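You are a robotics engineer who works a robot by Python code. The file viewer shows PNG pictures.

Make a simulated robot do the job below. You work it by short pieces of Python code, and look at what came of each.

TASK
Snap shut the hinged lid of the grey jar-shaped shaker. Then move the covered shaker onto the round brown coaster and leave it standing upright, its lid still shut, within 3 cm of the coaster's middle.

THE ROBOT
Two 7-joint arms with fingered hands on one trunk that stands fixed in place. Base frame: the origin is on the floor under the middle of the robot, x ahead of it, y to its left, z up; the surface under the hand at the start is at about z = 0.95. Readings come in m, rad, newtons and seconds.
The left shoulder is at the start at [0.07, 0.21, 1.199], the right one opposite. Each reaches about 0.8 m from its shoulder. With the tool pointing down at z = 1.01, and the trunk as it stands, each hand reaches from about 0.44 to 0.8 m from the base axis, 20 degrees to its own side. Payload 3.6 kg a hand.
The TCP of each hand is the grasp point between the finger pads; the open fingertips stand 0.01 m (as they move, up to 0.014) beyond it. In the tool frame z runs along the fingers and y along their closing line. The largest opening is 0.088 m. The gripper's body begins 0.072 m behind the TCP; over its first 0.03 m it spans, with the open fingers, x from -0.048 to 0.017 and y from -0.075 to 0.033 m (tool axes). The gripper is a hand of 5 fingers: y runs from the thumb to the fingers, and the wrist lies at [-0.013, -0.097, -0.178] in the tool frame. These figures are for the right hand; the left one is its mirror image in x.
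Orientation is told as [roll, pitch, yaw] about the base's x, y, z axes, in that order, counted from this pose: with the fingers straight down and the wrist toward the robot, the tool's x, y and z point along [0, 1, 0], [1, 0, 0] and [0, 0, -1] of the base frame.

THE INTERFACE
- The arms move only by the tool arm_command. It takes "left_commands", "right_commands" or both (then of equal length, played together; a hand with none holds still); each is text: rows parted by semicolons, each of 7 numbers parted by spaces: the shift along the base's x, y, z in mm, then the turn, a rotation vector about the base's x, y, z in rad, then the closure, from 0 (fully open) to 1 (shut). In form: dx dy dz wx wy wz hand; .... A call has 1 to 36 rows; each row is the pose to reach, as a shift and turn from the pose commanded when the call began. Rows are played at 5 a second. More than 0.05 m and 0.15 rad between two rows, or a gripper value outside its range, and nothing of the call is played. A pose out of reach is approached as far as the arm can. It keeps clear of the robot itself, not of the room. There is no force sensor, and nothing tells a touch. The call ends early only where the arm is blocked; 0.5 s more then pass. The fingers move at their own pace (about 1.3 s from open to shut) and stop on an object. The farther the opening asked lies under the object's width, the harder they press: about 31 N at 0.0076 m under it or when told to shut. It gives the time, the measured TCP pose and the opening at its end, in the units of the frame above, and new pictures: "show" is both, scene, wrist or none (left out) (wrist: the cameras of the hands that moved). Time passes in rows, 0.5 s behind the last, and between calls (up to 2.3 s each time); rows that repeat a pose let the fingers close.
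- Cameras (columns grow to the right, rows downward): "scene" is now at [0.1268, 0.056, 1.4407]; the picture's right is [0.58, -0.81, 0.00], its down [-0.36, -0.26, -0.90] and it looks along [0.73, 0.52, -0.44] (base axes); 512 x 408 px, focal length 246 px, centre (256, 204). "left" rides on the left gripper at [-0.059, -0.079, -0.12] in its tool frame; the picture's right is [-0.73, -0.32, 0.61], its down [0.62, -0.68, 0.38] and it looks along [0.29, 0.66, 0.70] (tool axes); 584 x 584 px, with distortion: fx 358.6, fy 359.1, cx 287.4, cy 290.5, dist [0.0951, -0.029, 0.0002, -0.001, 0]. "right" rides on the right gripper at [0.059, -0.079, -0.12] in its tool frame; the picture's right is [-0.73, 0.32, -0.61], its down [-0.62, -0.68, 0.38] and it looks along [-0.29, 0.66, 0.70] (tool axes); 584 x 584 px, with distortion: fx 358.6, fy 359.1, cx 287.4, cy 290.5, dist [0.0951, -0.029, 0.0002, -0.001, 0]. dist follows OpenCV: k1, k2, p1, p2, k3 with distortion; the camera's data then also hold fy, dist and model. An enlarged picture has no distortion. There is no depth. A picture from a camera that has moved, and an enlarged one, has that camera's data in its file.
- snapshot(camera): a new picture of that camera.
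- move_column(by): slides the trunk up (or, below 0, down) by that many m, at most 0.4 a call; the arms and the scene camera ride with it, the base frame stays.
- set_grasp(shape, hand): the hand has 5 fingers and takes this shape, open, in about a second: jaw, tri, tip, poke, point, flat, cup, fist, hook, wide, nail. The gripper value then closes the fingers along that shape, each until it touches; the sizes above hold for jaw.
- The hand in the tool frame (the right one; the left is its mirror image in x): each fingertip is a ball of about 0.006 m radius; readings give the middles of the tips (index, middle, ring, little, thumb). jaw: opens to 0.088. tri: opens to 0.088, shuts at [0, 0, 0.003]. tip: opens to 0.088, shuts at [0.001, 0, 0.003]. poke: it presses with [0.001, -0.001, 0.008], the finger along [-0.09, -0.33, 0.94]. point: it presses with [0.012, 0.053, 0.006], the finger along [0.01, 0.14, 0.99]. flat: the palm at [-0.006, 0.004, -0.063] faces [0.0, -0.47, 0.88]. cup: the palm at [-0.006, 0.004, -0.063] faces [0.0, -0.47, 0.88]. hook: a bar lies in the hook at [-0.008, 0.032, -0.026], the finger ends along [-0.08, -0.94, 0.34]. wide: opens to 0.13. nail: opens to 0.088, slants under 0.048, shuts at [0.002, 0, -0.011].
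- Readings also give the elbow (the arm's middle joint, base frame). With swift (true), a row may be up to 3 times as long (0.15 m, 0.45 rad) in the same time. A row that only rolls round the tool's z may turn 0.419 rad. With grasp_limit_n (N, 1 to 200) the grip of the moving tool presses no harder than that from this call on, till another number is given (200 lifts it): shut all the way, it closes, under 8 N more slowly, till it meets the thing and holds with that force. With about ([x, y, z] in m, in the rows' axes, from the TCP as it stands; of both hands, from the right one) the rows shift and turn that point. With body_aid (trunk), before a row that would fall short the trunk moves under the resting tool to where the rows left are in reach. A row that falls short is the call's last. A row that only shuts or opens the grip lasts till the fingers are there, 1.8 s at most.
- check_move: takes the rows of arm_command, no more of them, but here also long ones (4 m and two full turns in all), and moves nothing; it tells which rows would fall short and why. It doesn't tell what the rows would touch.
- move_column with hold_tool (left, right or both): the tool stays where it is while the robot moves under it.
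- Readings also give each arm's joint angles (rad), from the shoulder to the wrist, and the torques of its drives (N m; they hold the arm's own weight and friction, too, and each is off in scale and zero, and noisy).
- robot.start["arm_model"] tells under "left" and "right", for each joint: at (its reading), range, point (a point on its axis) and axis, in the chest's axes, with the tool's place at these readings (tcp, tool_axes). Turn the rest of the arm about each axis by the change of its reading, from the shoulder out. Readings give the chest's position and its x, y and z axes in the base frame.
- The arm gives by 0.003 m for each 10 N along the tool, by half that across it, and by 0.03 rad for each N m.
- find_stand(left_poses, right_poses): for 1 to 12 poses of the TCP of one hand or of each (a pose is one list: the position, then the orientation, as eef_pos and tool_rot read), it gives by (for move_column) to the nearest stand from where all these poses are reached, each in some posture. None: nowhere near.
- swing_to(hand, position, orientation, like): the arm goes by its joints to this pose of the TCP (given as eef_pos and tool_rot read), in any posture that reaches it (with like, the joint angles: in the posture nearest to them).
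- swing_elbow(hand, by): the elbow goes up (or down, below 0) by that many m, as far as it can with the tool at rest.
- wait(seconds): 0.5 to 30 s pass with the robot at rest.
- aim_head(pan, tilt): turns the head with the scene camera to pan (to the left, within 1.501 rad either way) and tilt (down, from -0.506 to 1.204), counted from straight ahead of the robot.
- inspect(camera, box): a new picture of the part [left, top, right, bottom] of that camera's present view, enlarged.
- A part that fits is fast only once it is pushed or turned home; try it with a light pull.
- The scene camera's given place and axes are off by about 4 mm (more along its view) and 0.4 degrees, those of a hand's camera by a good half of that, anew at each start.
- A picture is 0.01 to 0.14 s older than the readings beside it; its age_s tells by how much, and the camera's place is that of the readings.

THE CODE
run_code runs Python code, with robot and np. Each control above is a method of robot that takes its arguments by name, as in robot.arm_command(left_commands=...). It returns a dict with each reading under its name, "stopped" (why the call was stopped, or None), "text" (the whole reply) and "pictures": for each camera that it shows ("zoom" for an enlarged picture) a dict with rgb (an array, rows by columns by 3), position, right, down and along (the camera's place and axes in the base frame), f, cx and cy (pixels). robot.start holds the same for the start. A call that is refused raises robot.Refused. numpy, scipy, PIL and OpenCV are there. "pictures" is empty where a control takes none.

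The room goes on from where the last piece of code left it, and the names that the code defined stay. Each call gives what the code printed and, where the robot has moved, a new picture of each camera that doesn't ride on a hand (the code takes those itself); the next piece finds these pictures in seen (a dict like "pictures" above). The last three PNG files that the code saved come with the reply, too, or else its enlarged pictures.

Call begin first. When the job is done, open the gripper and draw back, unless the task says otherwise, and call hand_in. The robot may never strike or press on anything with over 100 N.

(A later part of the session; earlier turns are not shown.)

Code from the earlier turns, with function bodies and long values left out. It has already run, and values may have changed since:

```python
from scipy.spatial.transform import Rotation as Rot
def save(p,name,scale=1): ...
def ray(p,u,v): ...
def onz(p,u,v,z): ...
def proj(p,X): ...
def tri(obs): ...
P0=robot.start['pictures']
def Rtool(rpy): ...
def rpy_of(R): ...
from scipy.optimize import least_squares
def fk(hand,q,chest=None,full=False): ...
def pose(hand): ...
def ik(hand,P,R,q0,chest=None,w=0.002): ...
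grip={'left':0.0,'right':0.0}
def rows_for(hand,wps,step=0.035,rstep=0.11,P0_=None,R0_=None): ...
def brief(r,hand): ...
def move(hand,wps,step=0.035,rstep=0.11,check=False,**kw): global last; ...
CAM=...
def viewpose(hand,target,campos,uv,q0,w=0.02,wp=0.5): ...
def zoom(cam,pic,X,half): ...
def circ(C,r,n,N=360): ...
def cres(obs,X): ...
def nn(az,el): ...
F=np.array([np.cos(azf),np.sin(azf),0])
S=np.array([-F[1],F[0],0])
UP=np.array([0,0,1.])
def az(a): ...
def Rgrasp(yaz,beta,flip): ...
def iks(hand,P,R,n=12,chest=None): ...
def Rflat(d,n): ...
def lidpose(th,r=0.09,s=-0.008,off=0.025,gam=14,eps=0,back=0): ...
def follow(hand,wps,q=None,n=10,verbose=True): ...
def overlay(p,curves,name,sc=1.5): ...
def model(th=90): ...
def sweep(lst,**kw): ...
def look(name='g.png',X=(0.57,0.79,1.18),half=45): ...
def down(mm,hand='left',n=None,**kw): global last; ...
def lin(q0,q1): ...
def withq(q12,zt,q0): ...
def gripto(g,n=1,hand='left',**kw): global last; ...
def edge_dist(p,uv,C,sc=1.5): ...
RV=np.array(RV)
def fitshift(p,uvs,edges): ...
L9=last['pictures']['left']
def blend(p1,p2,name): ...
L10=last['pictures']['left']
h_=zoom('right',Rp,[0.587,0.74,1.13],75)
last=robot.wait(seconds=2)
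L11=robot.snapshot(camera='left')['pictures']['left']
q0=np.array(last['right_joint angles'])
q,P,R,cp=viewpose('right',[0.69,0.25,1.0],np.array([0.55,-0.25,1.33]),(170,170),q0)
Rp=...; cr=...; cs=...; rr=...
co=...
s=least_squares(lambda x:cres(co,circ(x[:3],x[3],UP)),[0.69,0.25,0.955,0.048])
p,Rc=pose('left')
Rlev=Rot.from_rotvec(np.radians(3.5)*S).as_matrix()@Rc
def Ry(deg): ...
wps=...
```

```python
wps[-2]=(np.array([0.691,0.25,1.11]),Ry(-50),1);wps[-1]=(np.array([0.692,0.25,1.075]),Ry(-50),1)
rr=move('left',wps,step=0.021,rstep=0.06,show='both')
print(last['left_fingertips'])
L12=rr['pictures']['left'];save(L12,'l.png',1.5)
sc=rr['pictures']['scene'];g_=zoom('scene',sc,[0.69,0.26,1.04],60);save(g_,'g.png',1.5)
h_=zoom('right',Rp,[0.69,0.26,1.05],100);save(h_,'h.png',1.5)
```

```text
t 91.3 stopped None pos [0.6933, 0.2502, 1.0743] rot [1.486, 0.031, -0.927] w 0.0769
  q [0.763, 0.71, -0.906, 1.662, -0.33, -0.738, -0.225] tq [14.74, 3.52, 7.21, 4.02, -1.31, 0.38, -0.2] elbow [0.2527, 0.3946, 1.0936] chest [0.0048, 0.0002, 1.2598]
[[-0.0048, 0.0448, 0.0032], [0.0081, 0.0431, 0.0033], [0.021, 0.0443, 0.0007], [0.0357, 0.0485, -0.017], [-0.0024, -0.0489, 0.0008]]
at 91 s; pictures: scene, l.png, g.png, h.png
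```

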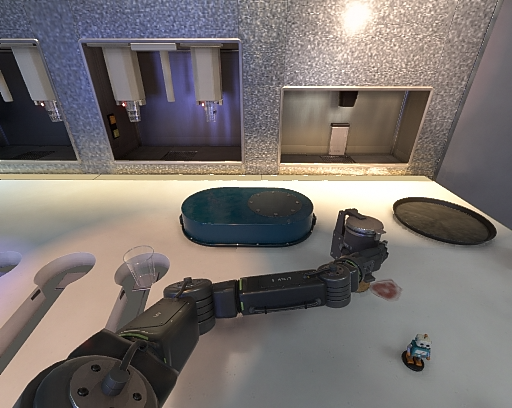

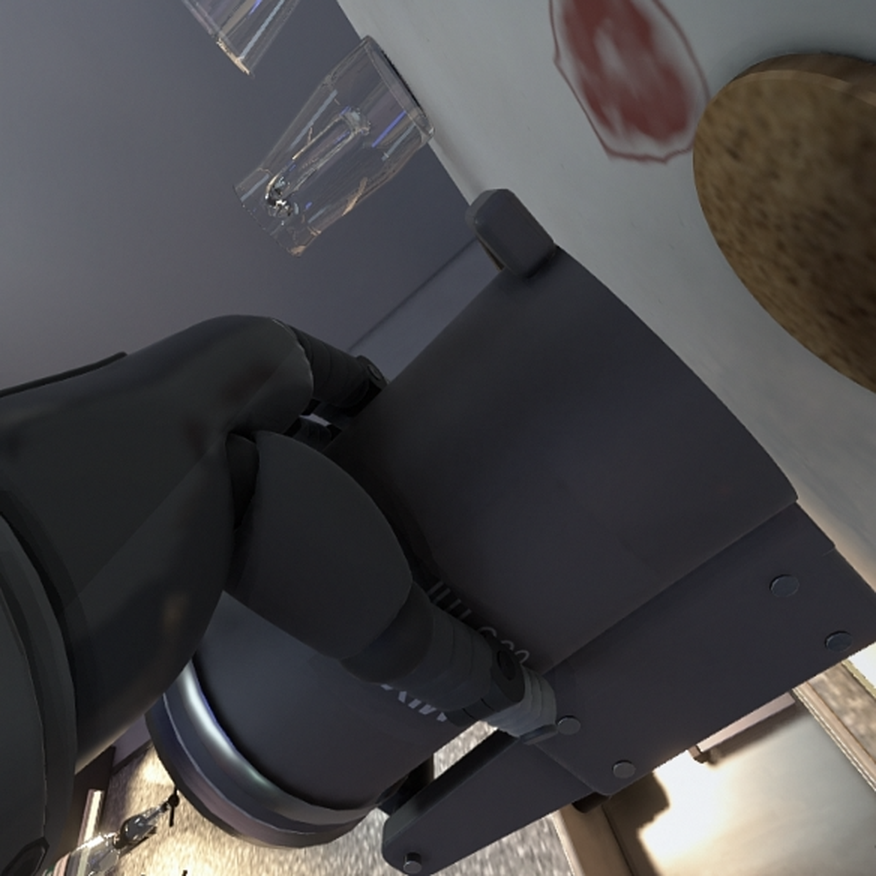

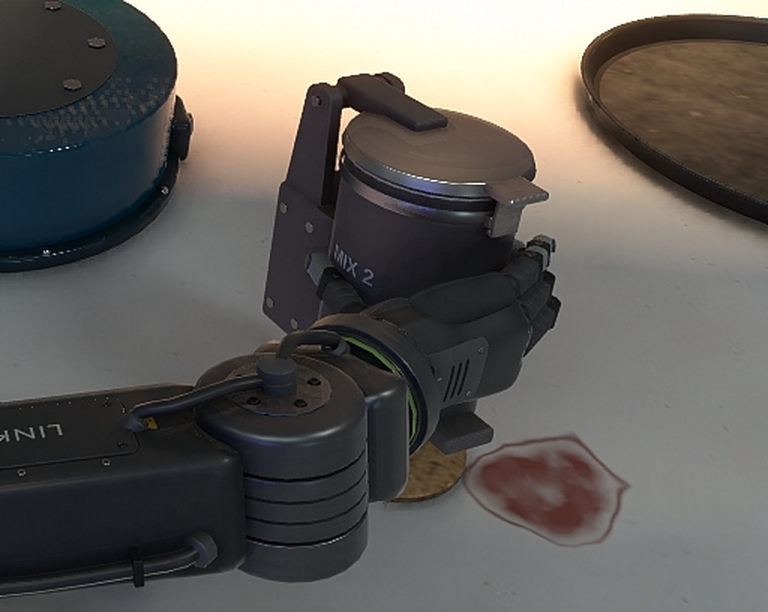

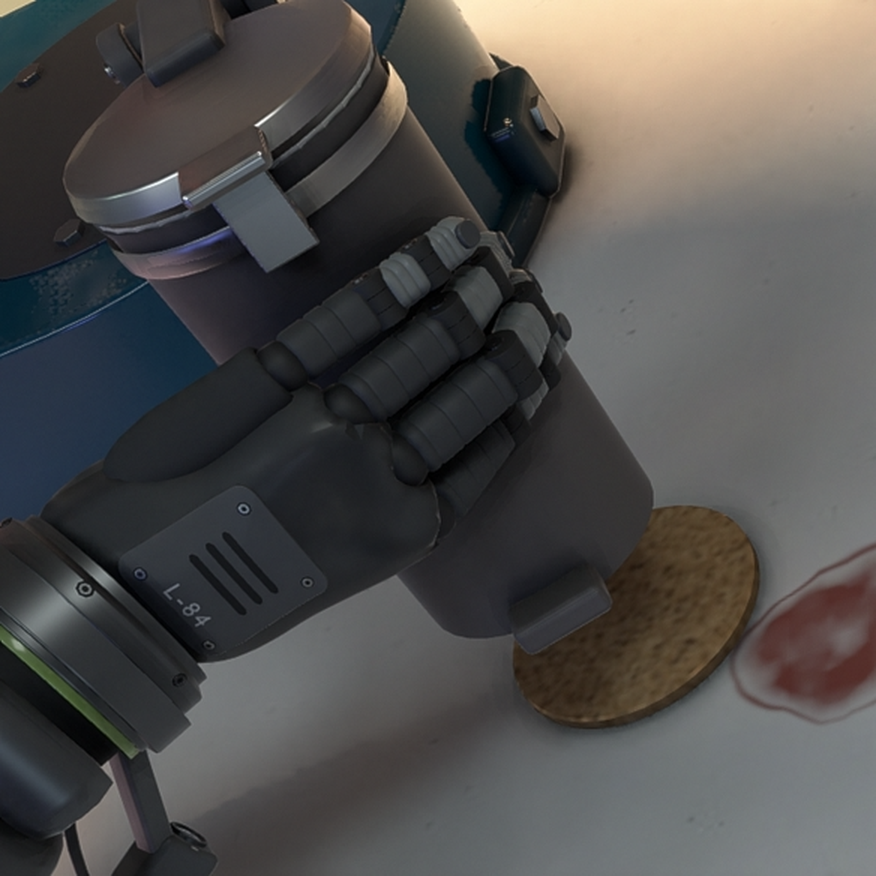

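```python
B0=np.stack([F,S,UP],1)
ML=(RV-np.r_[0.590,0.772,1.040])@B0
ML=np.vstack([ML,[-0.0615,-0.0305,0.1555]]);print(ML)
def line_dist(p,uv,C,ax,sc=1.5):
    o,dd=ray(p,uv[0]/sc,uv[1]/sc);n=np.cross(dd,ax);n/=np.linalg.norm(n);return abs(n@(C-o))
def fitjar(ptobs,edges,C0,yaw0):
    R0=Rot.from_rotvec([0,0,np.radians(yaw0)]).as_matrix()@B0
    def f(x):
        R=Rot.from_rotvec(x[3:6]).as_matrix()@R0;out=[]
        for p,uvs,w in ptobs:
            for X,uv in zip(ML@R.T+x[:3],uvs):
                if uv is None:continue
                o,dd=ray(p,uv[0]/1.5,uv[1]/1.5);v=X-o;out+=list(w*(v-dd*(v@dd)))
        for p,uvs,w in edges:
            out+=[w*(line_dist(p,uv,x[:3],R[:,2])-0.043) for uv in uvs]
        return np.array(out)*1000
    s=least_squares(f,np.r_[C0,0,0,0]);R=Rot.from_rotvec(s.x[3:6]).as_matrix()@R0
    return s.x[:3],R,s.fun
Cj,Rj,res=fitjar([(L12,[(568,725),(624,769),(784,586),(837,641),(412,863)],1),(g_,[(309,228),(283,209),(294,324),(270,302),(315,99)],0.4)],
 [(L12,[(390,378),(500,270),(380,797),(440,755)],1),(h_,[(412,115),(480,222),(575,365),(648,478),(152,285),(215,360),(400,577),(435,618)],0.4)],[0.69,0.25,1.0],-50)
print(Cj,Rj[:,2],np.degrees(np.arccos(Rj[2,2])),'F az',np.degrees(np.arctan2(Rj[1,0],Rj[0,0])),res.round(1))
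cl=(L12,1.5,[(694,150),(705,105),(740,80),(800,72),(870,92),(700,205),(735,275),(790,335),(865,385)])
for zc in [0.953,0.956,0.959]:
    s1=least_squares(lambda x:cres([cl],circ([x[0],x[1],zc],0.0498,UP)),[0.69,0.25]);print(zc,s1.x,np.abs(s1.fun).mean())
overlay(L12,[circ(Cj,0.043,Rj[:,2]),circ(Cj+0.13*Rj[:,2],0.045,Rj[:,2]),circ([0.697,0.251,0.955],0.0498,UP)],'l.png')
overlay(h_,[circ(Cj,0.043,Rj[:,2]),circ(Cj+0.13*Rj[:,2],0.045,Rj[:,2]),circ([0.697,0.251,0.955],0.0498,UP)],'h.png')
```

```text
[[-0.0497 -0.0299  0.0826]
 [-0.073  -0.0303  0.0825]
 [-0.0528 -0.0279  0.016 ]
 [-0.0762 -0.0283  0.0163]
 [-0.0615 -0.0305  0.1555]]
[0.6856 0.2419 0.9984] [0.0924 0.0651 0.9936] 6.489489108838132 F az -117.67973765979603 [-0.4  0.7  0.2 -0.1  0.2  0.1 -0.8  1.2 -2.7 -0.7  0.8 -2.6 -1.7  1.3
  1.4  1.9 -1.3  1.8  2.2 -1.5  2.   1.7 -1.   1.5  1.9 -1.1  1.6  1.6
 -1.5  1.6 -0.4 -1.  -0.1  0.3 -1.  -0.8 -0.1  0.2  0.4  0.3 -0.6 -0.9]
0.953 [0.7068 0.2481] 1.2800877997802367
0.956 [0.7007 0.2497] 0.7467975823330368
0.959 [0.6946 0.2515] 1.9923759399963739
at 91 s; pictures: l.png, h.png
```

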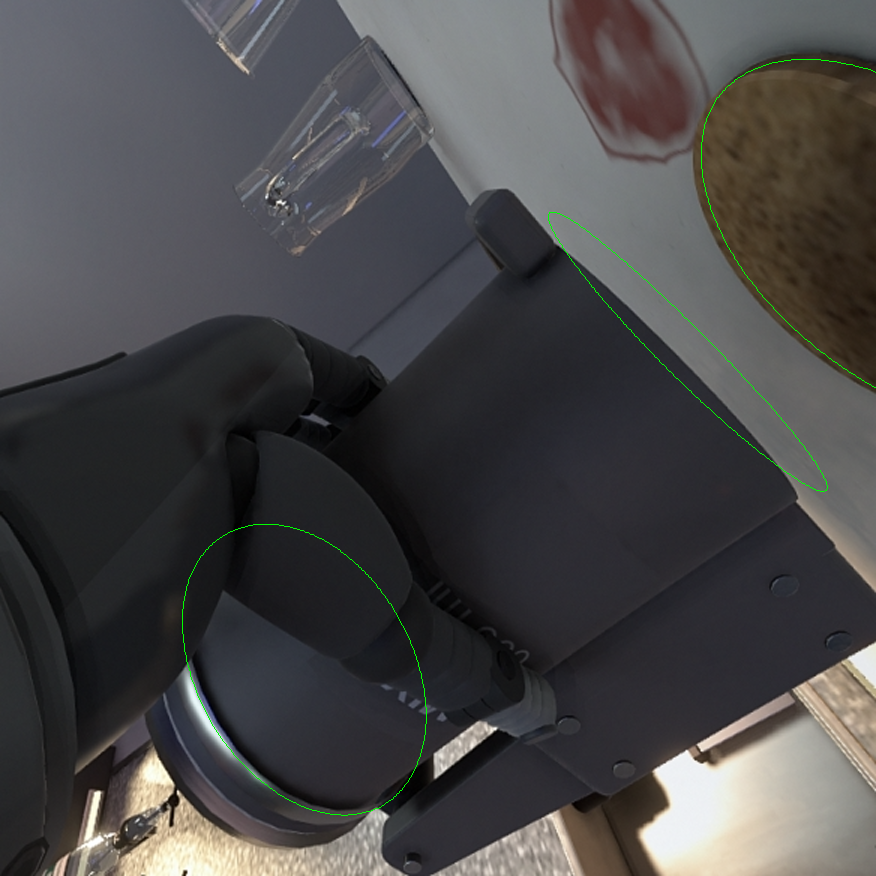

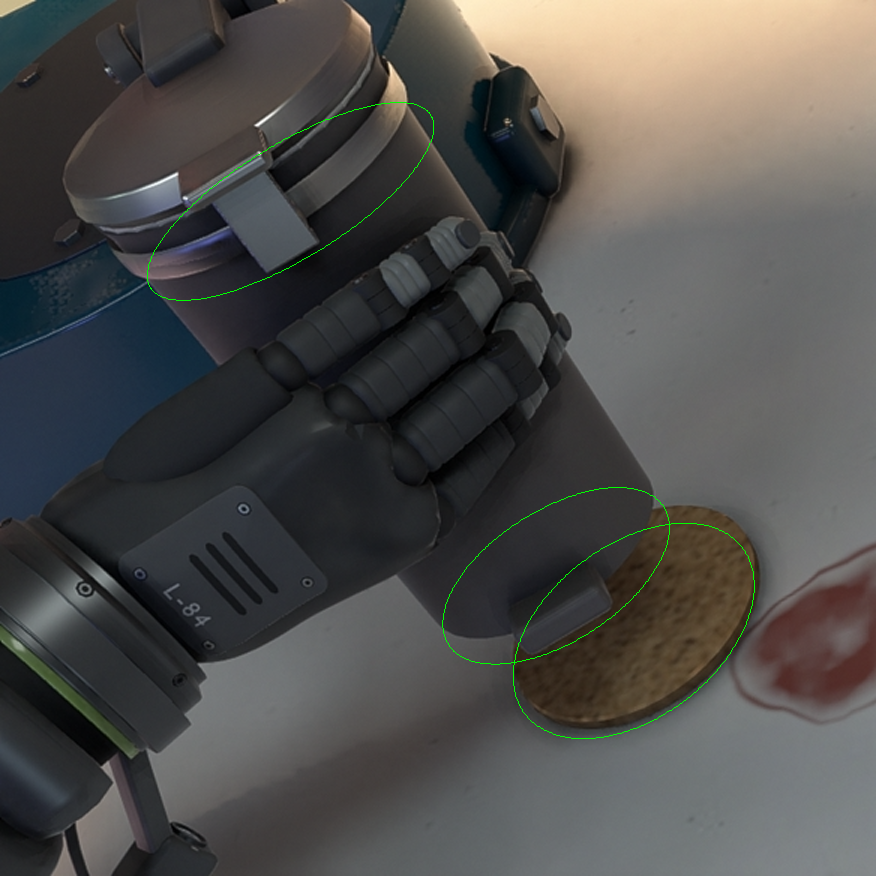

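```python
p,Rc=pose('left')
Cb=Cj+0.0036*Rj[:,2]
axc=np.cross(Rj[:,2],UP);axc/=np.linalg.norm(axc)
Rx=Rot.from_rotvec(axc*np.radians(2.5)).as_matrix()
Ct=np.array([0.698,0.248,0.968])
Pn=Ct+Rx@(p-Cb);Rn=Rx@Rc
print(Pn,'camera centre',Pn+Rn@CAM['left']['p'],'wrist',Pn+Rn@np.array([0.013,-0.097,-0.178]))
rr=move('left',[(Pn+[0,0,0.018],Rn,1,4),(Pn,Rn,1,4)],step=0.008,show='both')
L13=rr['pictures']['left'];save(L13,'l.png',1.5)
h_=zoom('right',Rp,[0.65,0.26,1.01],110);save(h_,'h.png',1.5)
print(last['left_fingertips'])
```

```text
[0.7028 0.2543 1.0407] camera centre [0.5566 0.2451 0.9891] wrist [0.5032 0.2247 1.0639]
t 94.1 stopped None pos [0.7009, 0.2555, 1.0416] rot [1.527, 0.026, -0.924] w 0.0791
  q [0.71, 0.661, -0.895, 1.543, -0.529, -0.648, -0.101] tq [14.3, 3.89, 7.08, 4.43, -1.22, 0.28, -0.2] elbow [0.2518, 0.3808, 1.0759] chest [0.0049, 0.0002, 1.2596]
[[-0.0061, 0.0464, 0.0027], [0.0081, 0.0431, 0.0033], [0.021, 0.0443, 0.0007], [0.0357, 0.0485, -0.017], [-0.0022, -0.0503, 0.0014]]
at 94 s; pictures: scene, l.png, h.png
```

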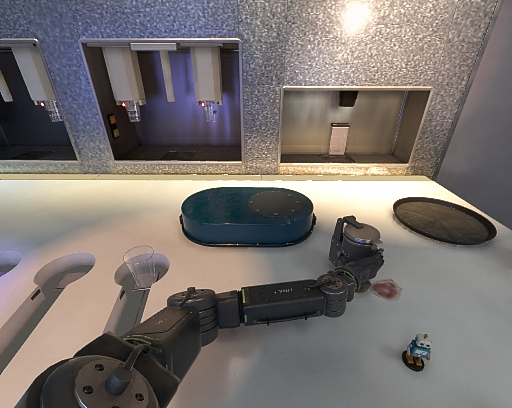

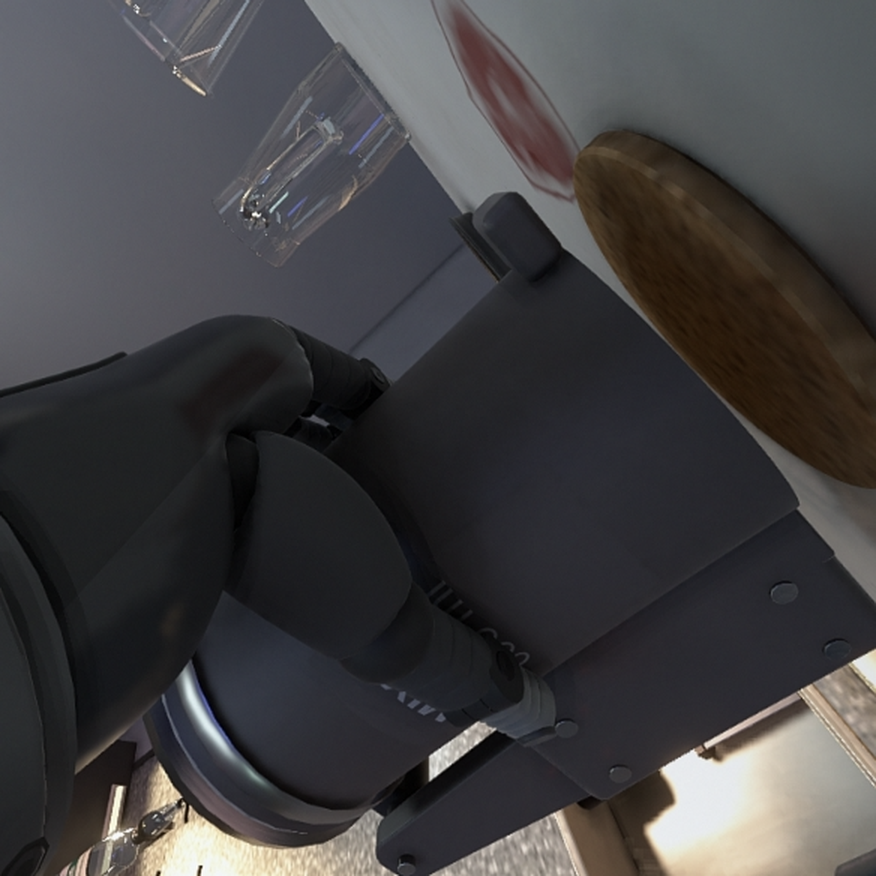

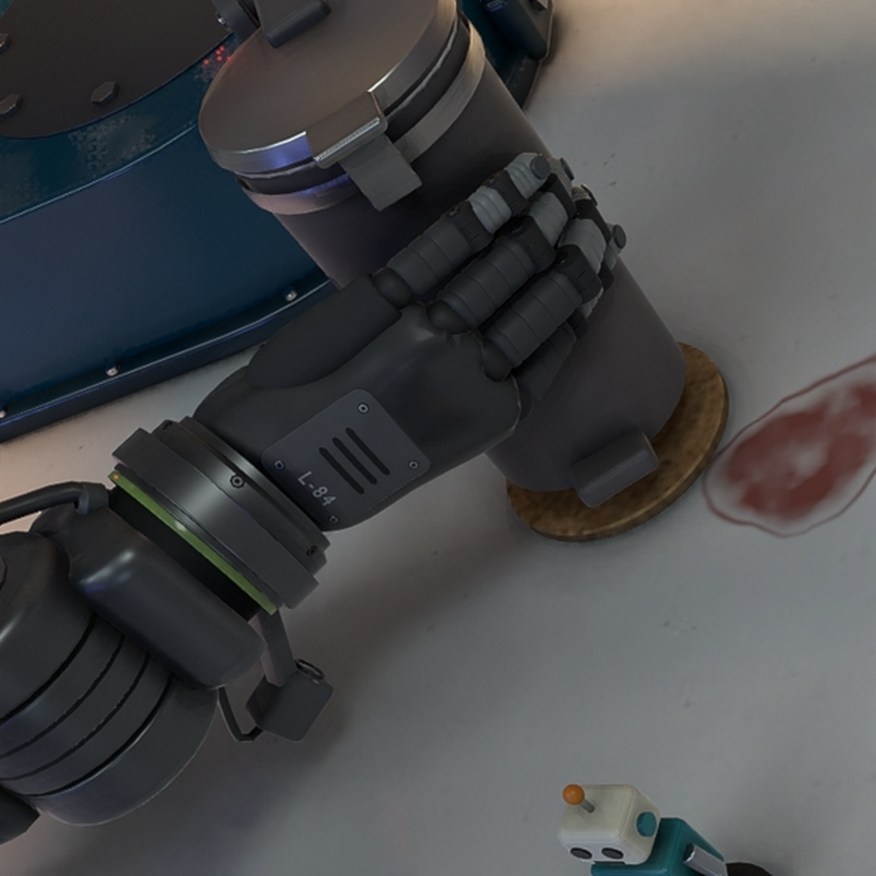

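```python
down(8,n=4)
down(3,n=2,show='wrist')
L14=last['pictures']['left'];save(L14,'l.png',1.5)
h_=zoom('right',Rp,[0.65,0.26,1.0],110);save(h_,'h.png',1.5)
```

```text
t 95.2 stopped None pos [0.7026, 0.2549, 1.0342] rot [1.527, 0.025, -0.923] w 0.0779
  q [0.698, 0.649, -0.89, 1.524, -0.557, -0.635, -0.084] tq [14.4, 3.62, 6.7, 4.79, -1.15, 0.18, -0.27] elbow [0.2482, 0.3777, 1.0714] chest [0.0049, 0.0002, 1.2596]
  tips [[-0.0054, 0.0446, 0.0038], [0.0081, 0.0431, 0.0033], [0.0202, 0.0433, 0.001], [0.0357, 0.0485, -0.017], [-0.0018, -0.0492, 0.0009]]
t 95.9 stopped None pos [0.7027, 0.2542, 1.031] rot [1.527, 0.025, -0.923] w 0.0785
  q [0.691, 0.644, -0.887, 1.517, -0.572, -0.63, -0.077] tq [13.93, 2.95, 6.54, 4.28, -1.17, 0.23, -0.17] elbow [0.2504, 0.3754, 1.0722] chest [0.0046, 0.0001, 1.2596]
  tips [[-0.005, 0.0449, 0.0033], [0.0081, 0.0431, 0.0033], [0.0217, 0.0423, 0.0011], [0.0357, 0.0485, -0.017], [-0.0018, -0.0492, 0.0009]]
at 96 s; pictures: scene, l.png, h.png
```

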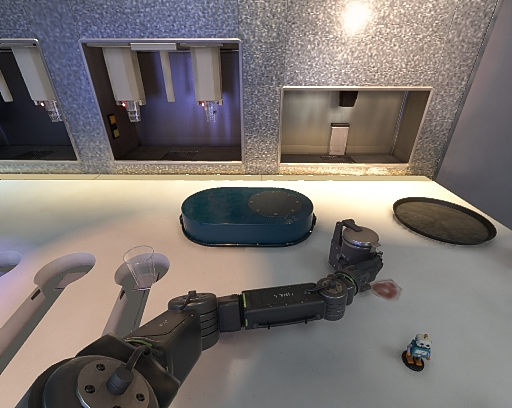

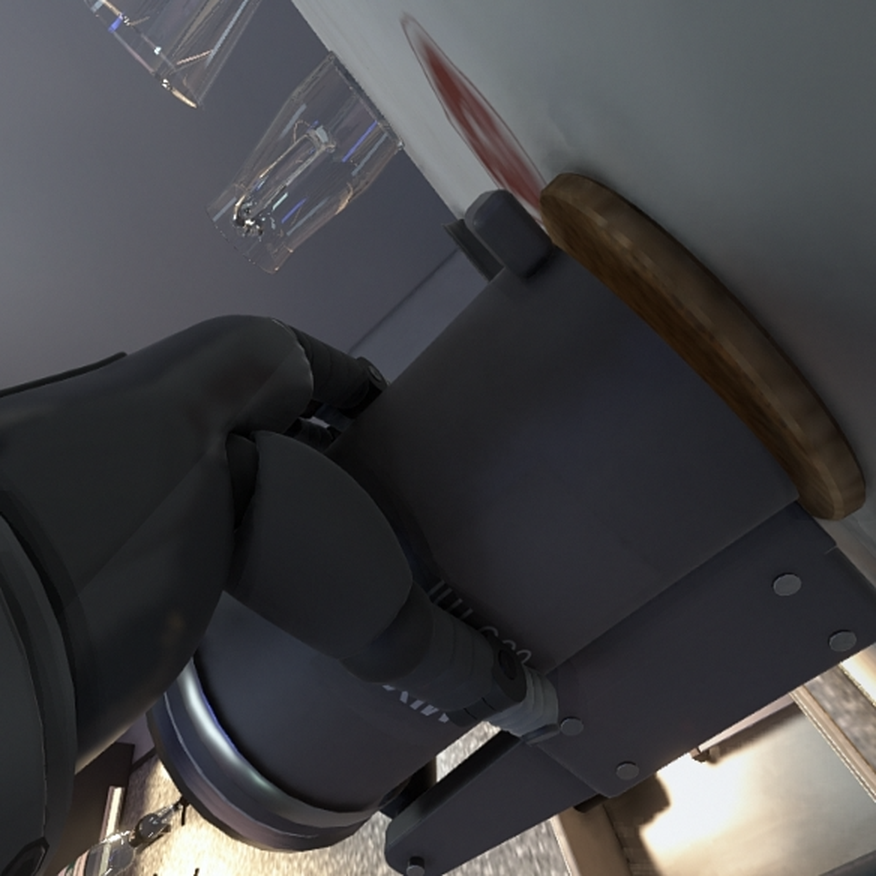

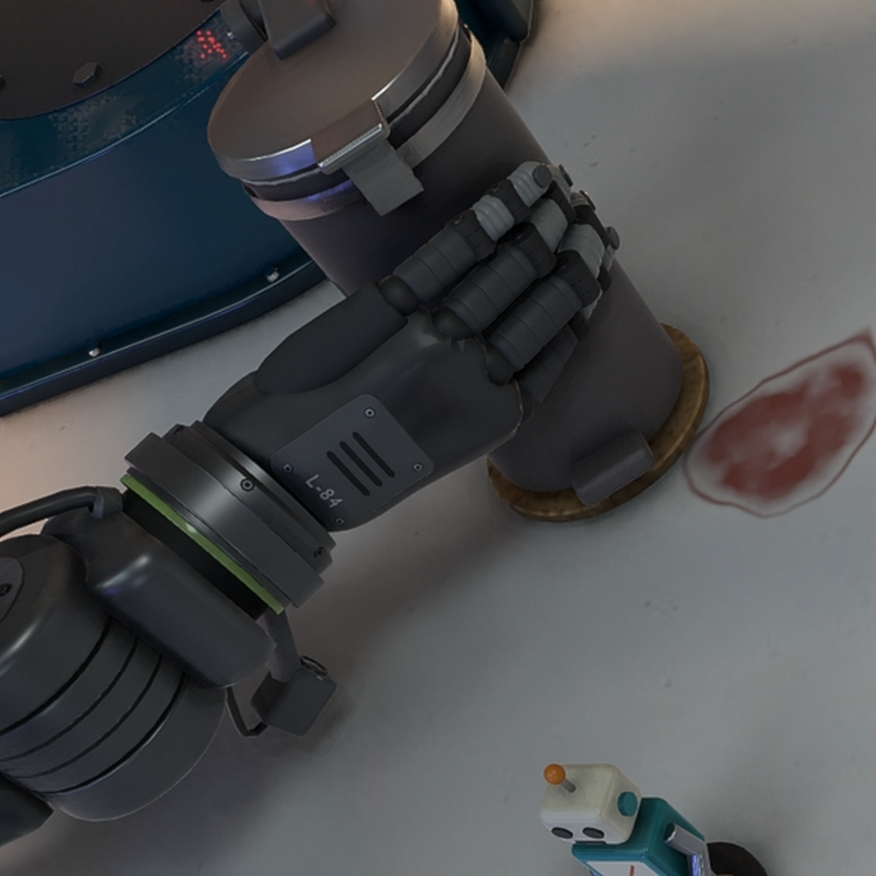

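```python
for i in range(2):
    down(3,n=2,show='wrist')
    if last['left_joint torques'][4]>-0.65:break
L15=last['pictures']['left'];save(L15,'l.png',1.5);print(L15['position'])
h_=zoom('right',Rp,[0.65,0.26,1.0],110);save(h_,'h.png',1.5)
```

```text
t 96.9 stopped None pos [0.7028, 0.2536, 1.0292] rot [1.528, 0.025, -0.923] w 0.0786
  q [0.686, 0.641, -0.885, 1.51, -0.585, -0.627, -0.07] tq [13.73, 3.04, 5.83, 3.69, -0.74, -0.02, -0.15] elbow [0.2506, 0.3744, 1.0669] chest [0.0043, -0.0001, 1.2596]
  tips [[-0.005, 0.0449, 0.0033], [0.0081, 0.0431, 0.0033], [0.0217, 0.0423, 0.0011], [0.0357, 0.0485, -0.017], [-0.0006, -0.049, 0.0008]]
t 97.6 stopped None pos [0.7019, 0.2534, 1.0262] rot [1.531, 0.025, -0.925] w 0.0786
  q [0.681, 0.637, -0.881, 1.504, -0.597, -0.621, -0.063] tq [12.17, 3.14, 5.96, 3.31, -0.69, 0.04, -0.06] elbow [0.2483, 0.3761, 1.0693] chest [0.0038, 0.0009, 1.2577]
  tips [[-0.005, 0.0449, 0.0033], [0.0088, 0.043, 0.0045], [0.022, 0.0446, 0.0014], [0.0357, 0.0485, -0.017], [-0.0002, -0.0485, 0.0001]]
[0.5547 0.2428 0.975 ]
at 98 s; pictures: scene, l.png, h.png
```

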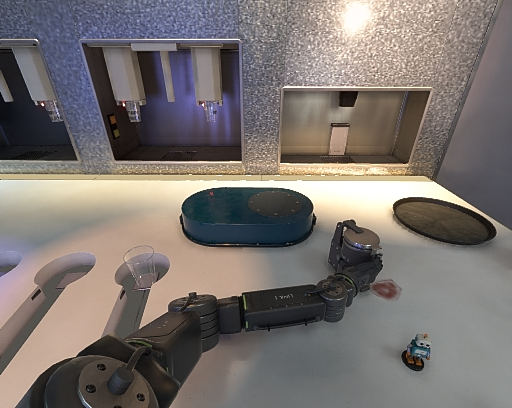

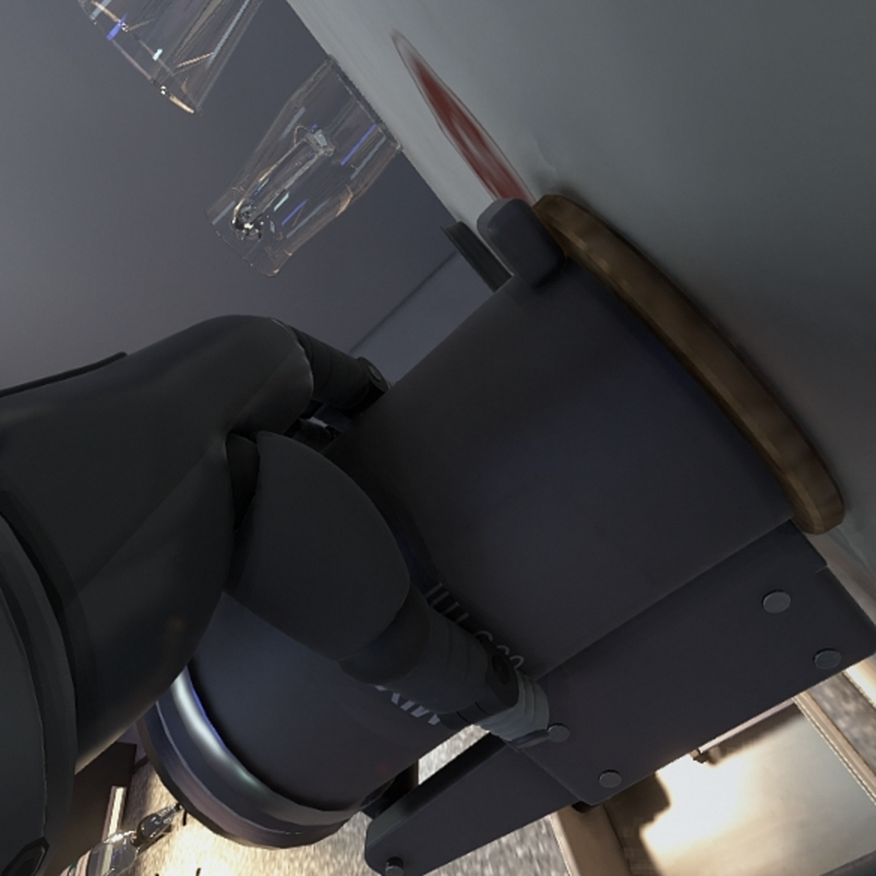

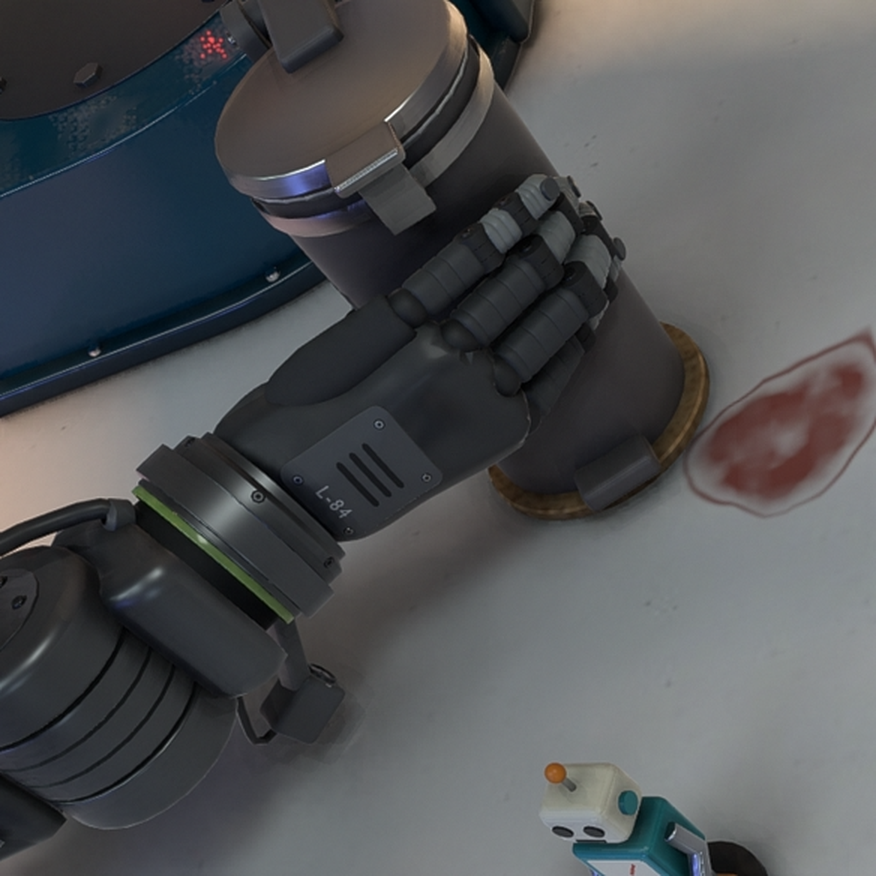

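```python
rows=';'.join('0 0 0 0 0 0 %.3f'%g for g in [0.45,0.43,0.41,0.39,0.37,0.35,0.33,0.3,0.25,0.2,0.1,0,0])
last=robot.arm_command(left_commands=rows,show='wrist');grip['left']=0;brief(last,'left');print(last['left_fingertips'])
L16=last['pictures']['left'];save(L16,'l.png',1.5)
h_=zoom('right',Rp,[0.65,0.26,1.0],110);save(h_,'h.png',1.5)
```

```text
t 102.4 stopped None pos [0.7013, 0.2534, 1.0257] rot [1.53, 0.028, -0.924] w 0.1298
  q [0.681, 0.635, -0.881, 1.501, -0.599, -0.62, -0.063] tq [11.76, 3.13, 5.09, 3.49, -0.4, 0.08, 0.05] elbow [0.2461, 0.372, 1.0681] chest [0.0038, 0.0011, 1.2577]
[[-0.0056, 0.0696, -0.0111], [0.0085, 0.0708, -0.0113], [0.0226, 0.0708, -0.0135], [0.0383, 0.0648, -0.0325], [-0.0001, -0.0699, -0.0131]]
at 102 s; pictures: scene, l.png, h.png
```

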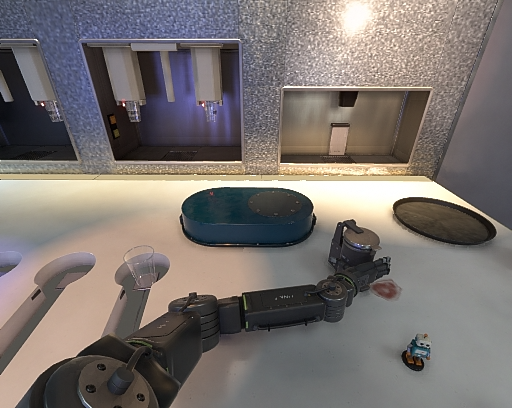

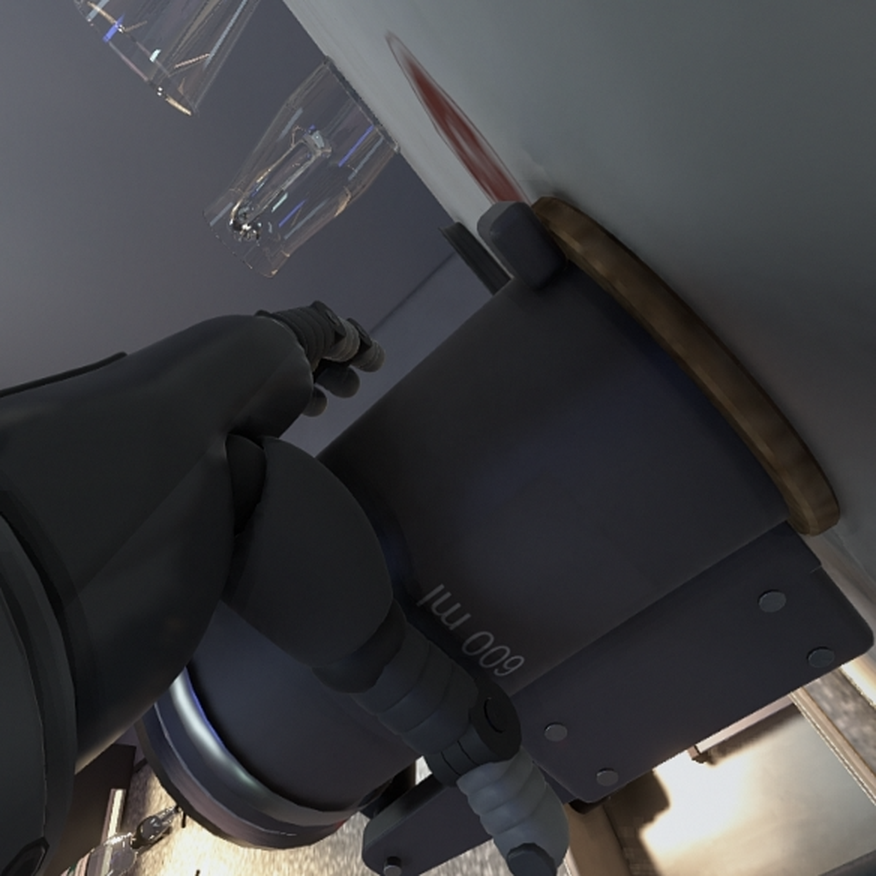

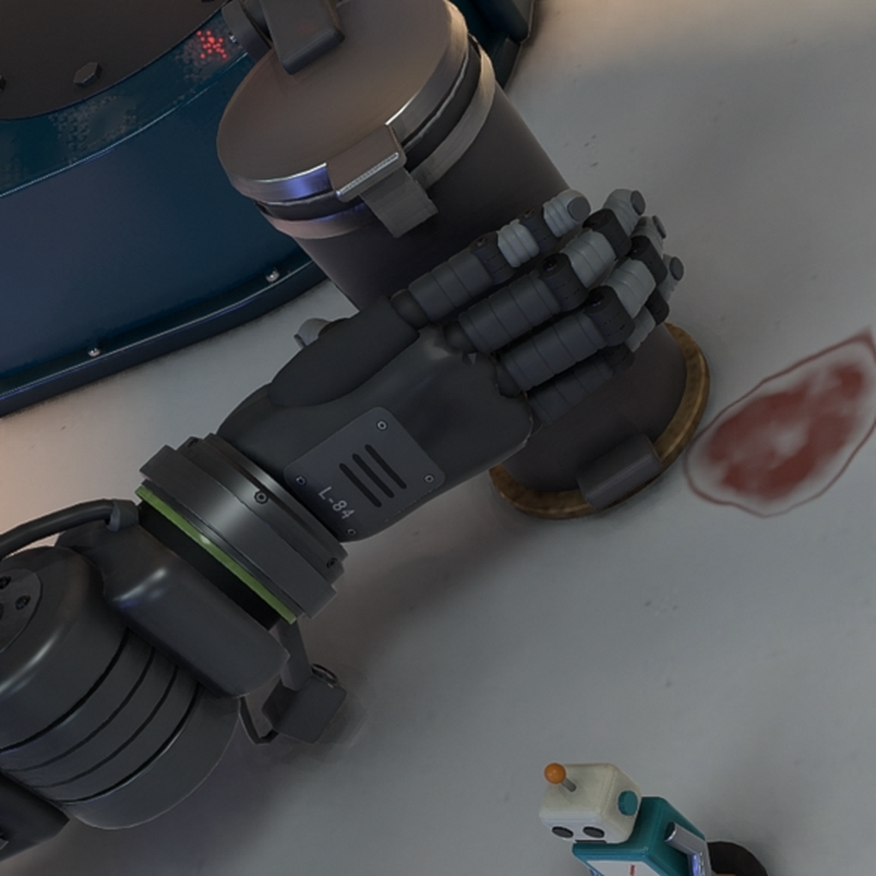

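```python
p,Rc=pose('left')
zb=Rc[:,2].copy();zb[2]=0;zb/=np.linalg.norm(zb)
wps=[(p-0.035*zb+[0,0,0.006],Rc,0,4),(p-0.085*zb+[0,0,0.025],Rc,0,4),(p-0.09*zb+[0,0,0.09],Rc,0)]
rr=move('left',wps,check=True)
if 'fall short' not in rr['text']:
    rr=move('left',wps,step=0.015,show='wrist');save(rr['pictures']['left'],'l.png',1.5)
    h_=zoom('right',Rp,[0.67,0.25,1.02],120);save(h_,'h.png',1.5)
```

```text
every row is in reach
left fingertips at the last pose, as now bent (base frame): [[0.663, 0.137, 1.108], [0.665, 0.137, 1.122], [0.663, 0.135, 1.136], [0.647, 0.128, 1.152], [0.577, 0.249, 1.118]]
t 106.2 stopped None pos [0.6306, 0.2, 1.1153] rot [1.53, 0.028, -0.924] w 0.1298
  q [0.709, 0.709, -0.895, 1.967, -0.353, -1.002, -0.321] tq [10.09, 2.21, 5.28, 2.87, -0.63, 0.35, 0.08] elbow [0.2435, 0.3938, 1.0811] chest [0.0041, -0.0003, 1.2605]
at 106 s; pictures: scene, l.png, h.png
```

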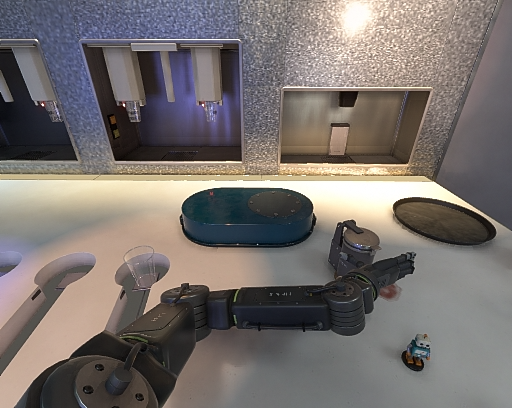

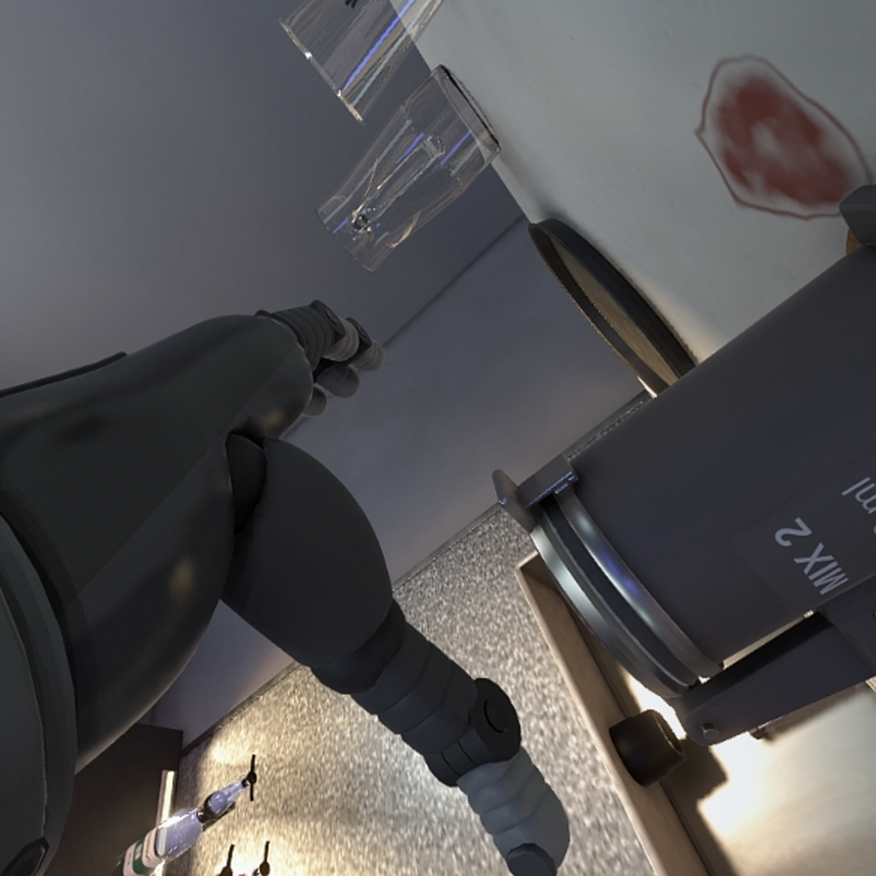

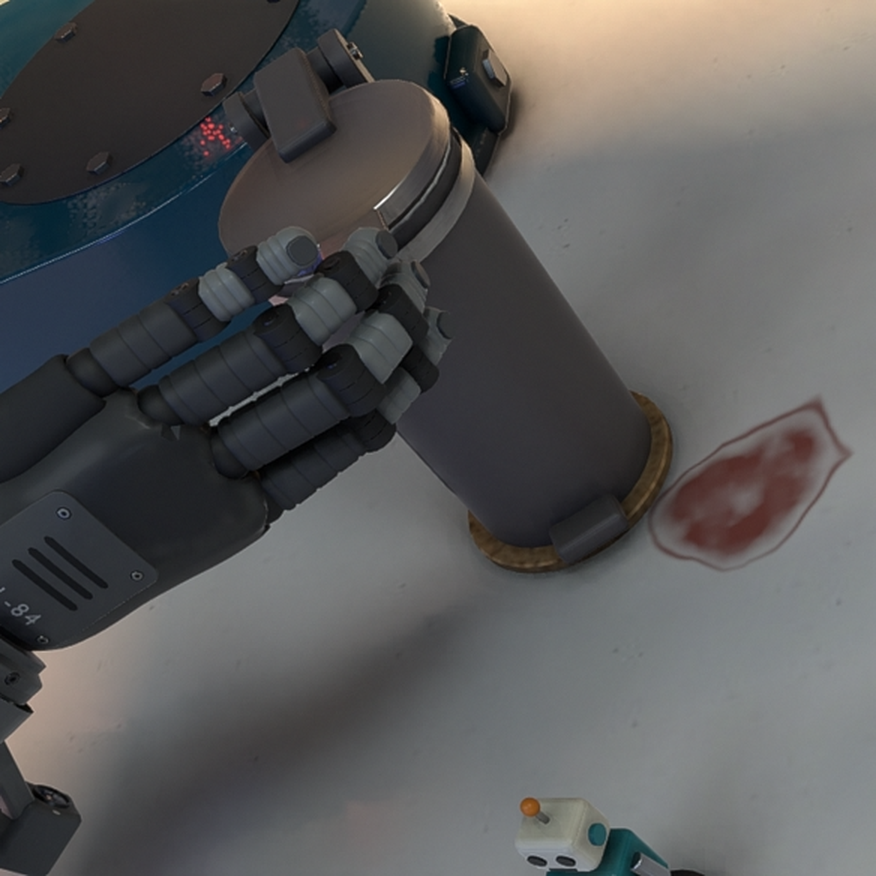

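```python
k_=robot.inspect(camera='left',box=[315,290,495,470])['pictures']['zoom'];save(k_,'k.png',1.5)
p,Rc=pose('left')
wps=[(p+[0.0,0,0.13],Rc,0),(np.array([0.58,0.48,1.3]),Rot.from_rotvec([0,0,0.5]).as_matrix()@Rc,0)]
rr=move('left',wps,check=True)
if 'fall short' not in rr['text']:
    rr=move('left',wps,step=0.025)
last=robot.wait(seconds=2)
sc=robot.snapshot(camera='scene')['pictures']['scene'];g_=zoom('scene',sc,[0.70,0.26,1.02],50);save(g_,'g.png',1.5)
h_=zoom('right',Rp,[0.70,0.26,1.04],95);save(h_,'h.png',1.5)
```

```text
every row is in reach
left fingertips at the last pose, as now bent (base frame): [[0.639, 0.44, 1.293], [0.641, 0.441, 1.307], [0.64, 0.439, 1.321], [0.628, 0.424, 1.338], [0.51, 0.497, 1.302]]
t 110.4 stopped None pos [0.5794, 0.4813, 1.2996] rot [1.527, 0.031, -0.426] w 0.1298
  q [0.908, 1.197, -0.553, 1.96, 0.173, -1.197, -0.497] tq [9.32, 5.42, 5.73, 1.05, -0.68, 0.32, 0.05] elbow [0.186, 0.4899, 1.2006] chest [0.0041, 0.0005, 1.2594]
at 112 s; pictures: scene, k.png, g.png, h.png
```

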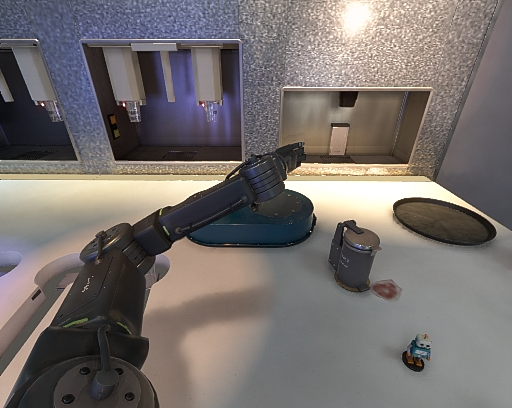

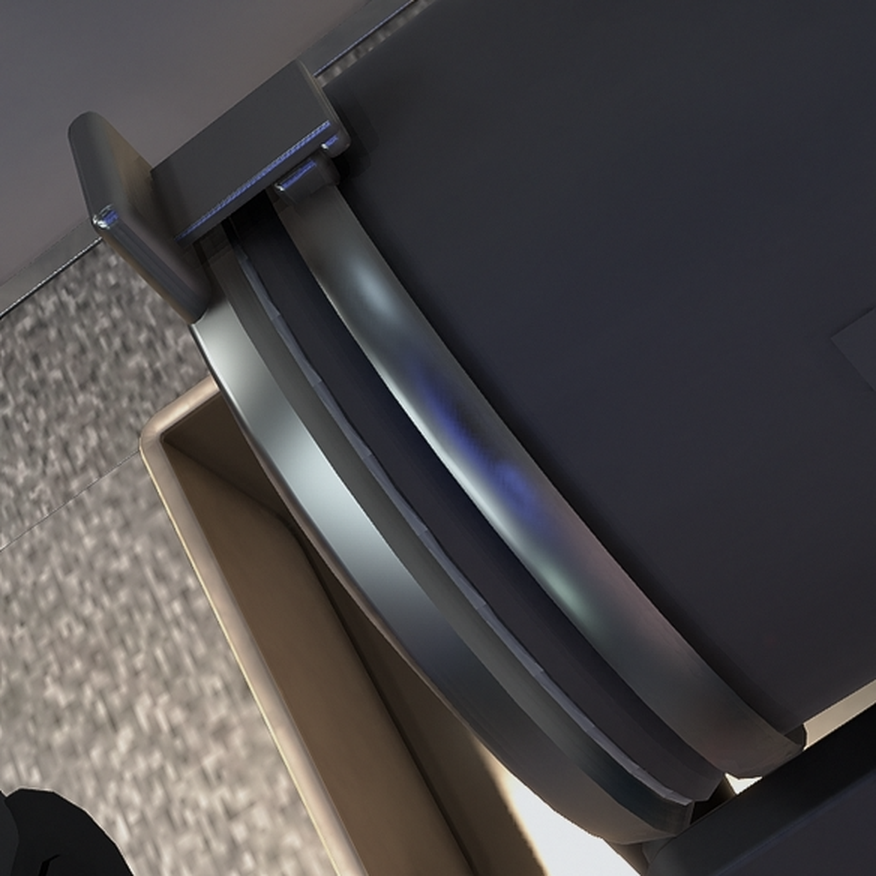

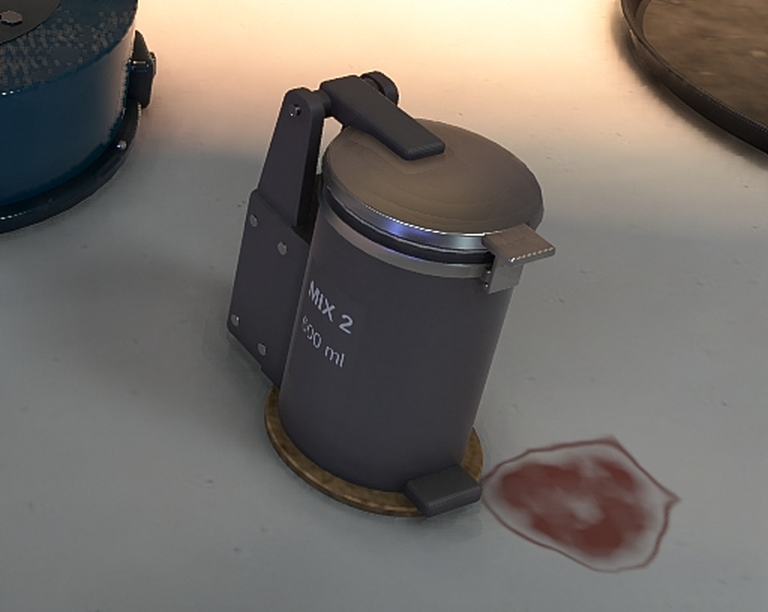

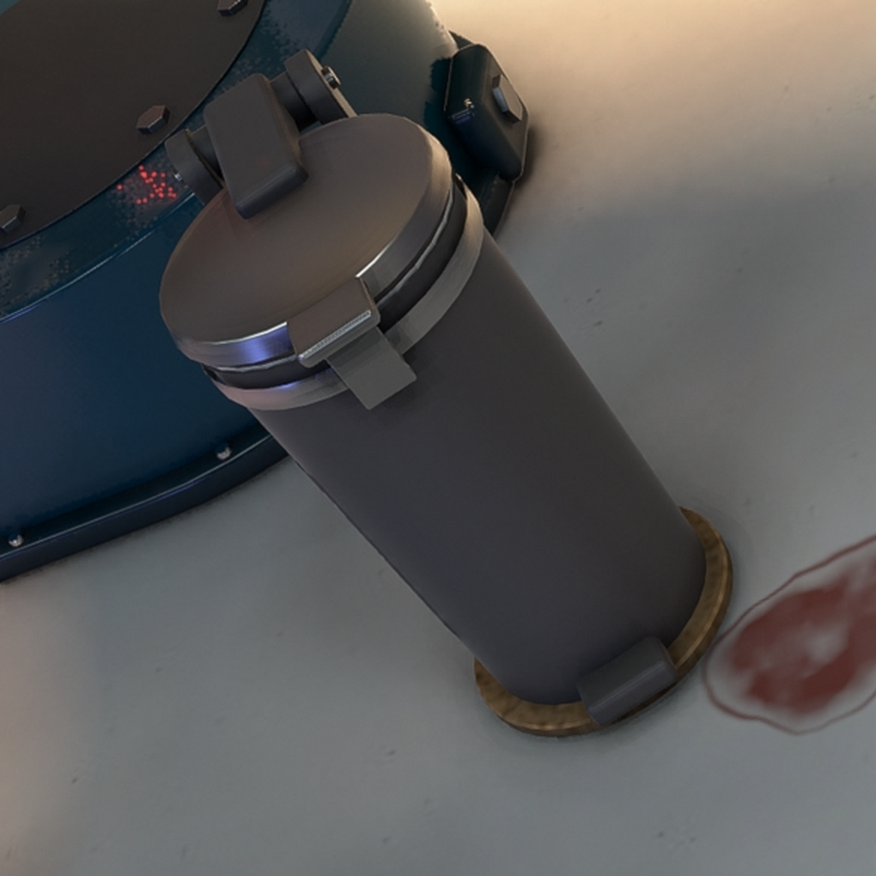

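```python
for p_,jar,cst in [(g_,[(280,420),(300,457),(345,483),(395,492),(463,460)],[(265,420),(280,455),(325,489),(390,509),(482,455)]),
                   (h_,[(490,675),(520,700),(570,702),(685,628),(706,570)],[(475,675),(497,716),(545,730),(708,620),(726,565),(705,520)])]:
    a1=least_squares(lambda x:cres([(p_,1.5,jar)],circ([x[0],x[1],0.957],0.0425,UP)),[0.695,0.25]).x
    a2=least_squares(lambda x:cres([(p_,1.5,cst)],circ([x[0],x[1],0.956],0.0498,UP)),[0.695,0.25]).x
    print(a1,a2,'offset mm',1000*np.linalg.norm(a1-a2))
Cj,Rj,res=fitjar([(g_,[(282,248),(253,220),(262,349),(234,321),(296,109)],1)],
 [(g_,[(510,295),(472,430),(312,235),(283,385)],1),(h_,[(495,240),(590,380),(690,525),(255,415),(285,450)],1)],[0.698,0.25,0.955],-54)
print('tilt deg',np.degrees(np.arccos(Rj[2,2])),Cj)
```

```text
[0.6927 0.2533] [0.6919 0.2519] offset mm 1.5832873700458683
[0.7048 0.2603] [0.704 0.259] offset mm 1.586211780469331
tilt deg 1.0478494079383323 [0.7026 0.2559 0.945 ]
at 112 s; pictures: none, as the robot has not moved
```

Request:
hand_in()

```text
Handed in.
```

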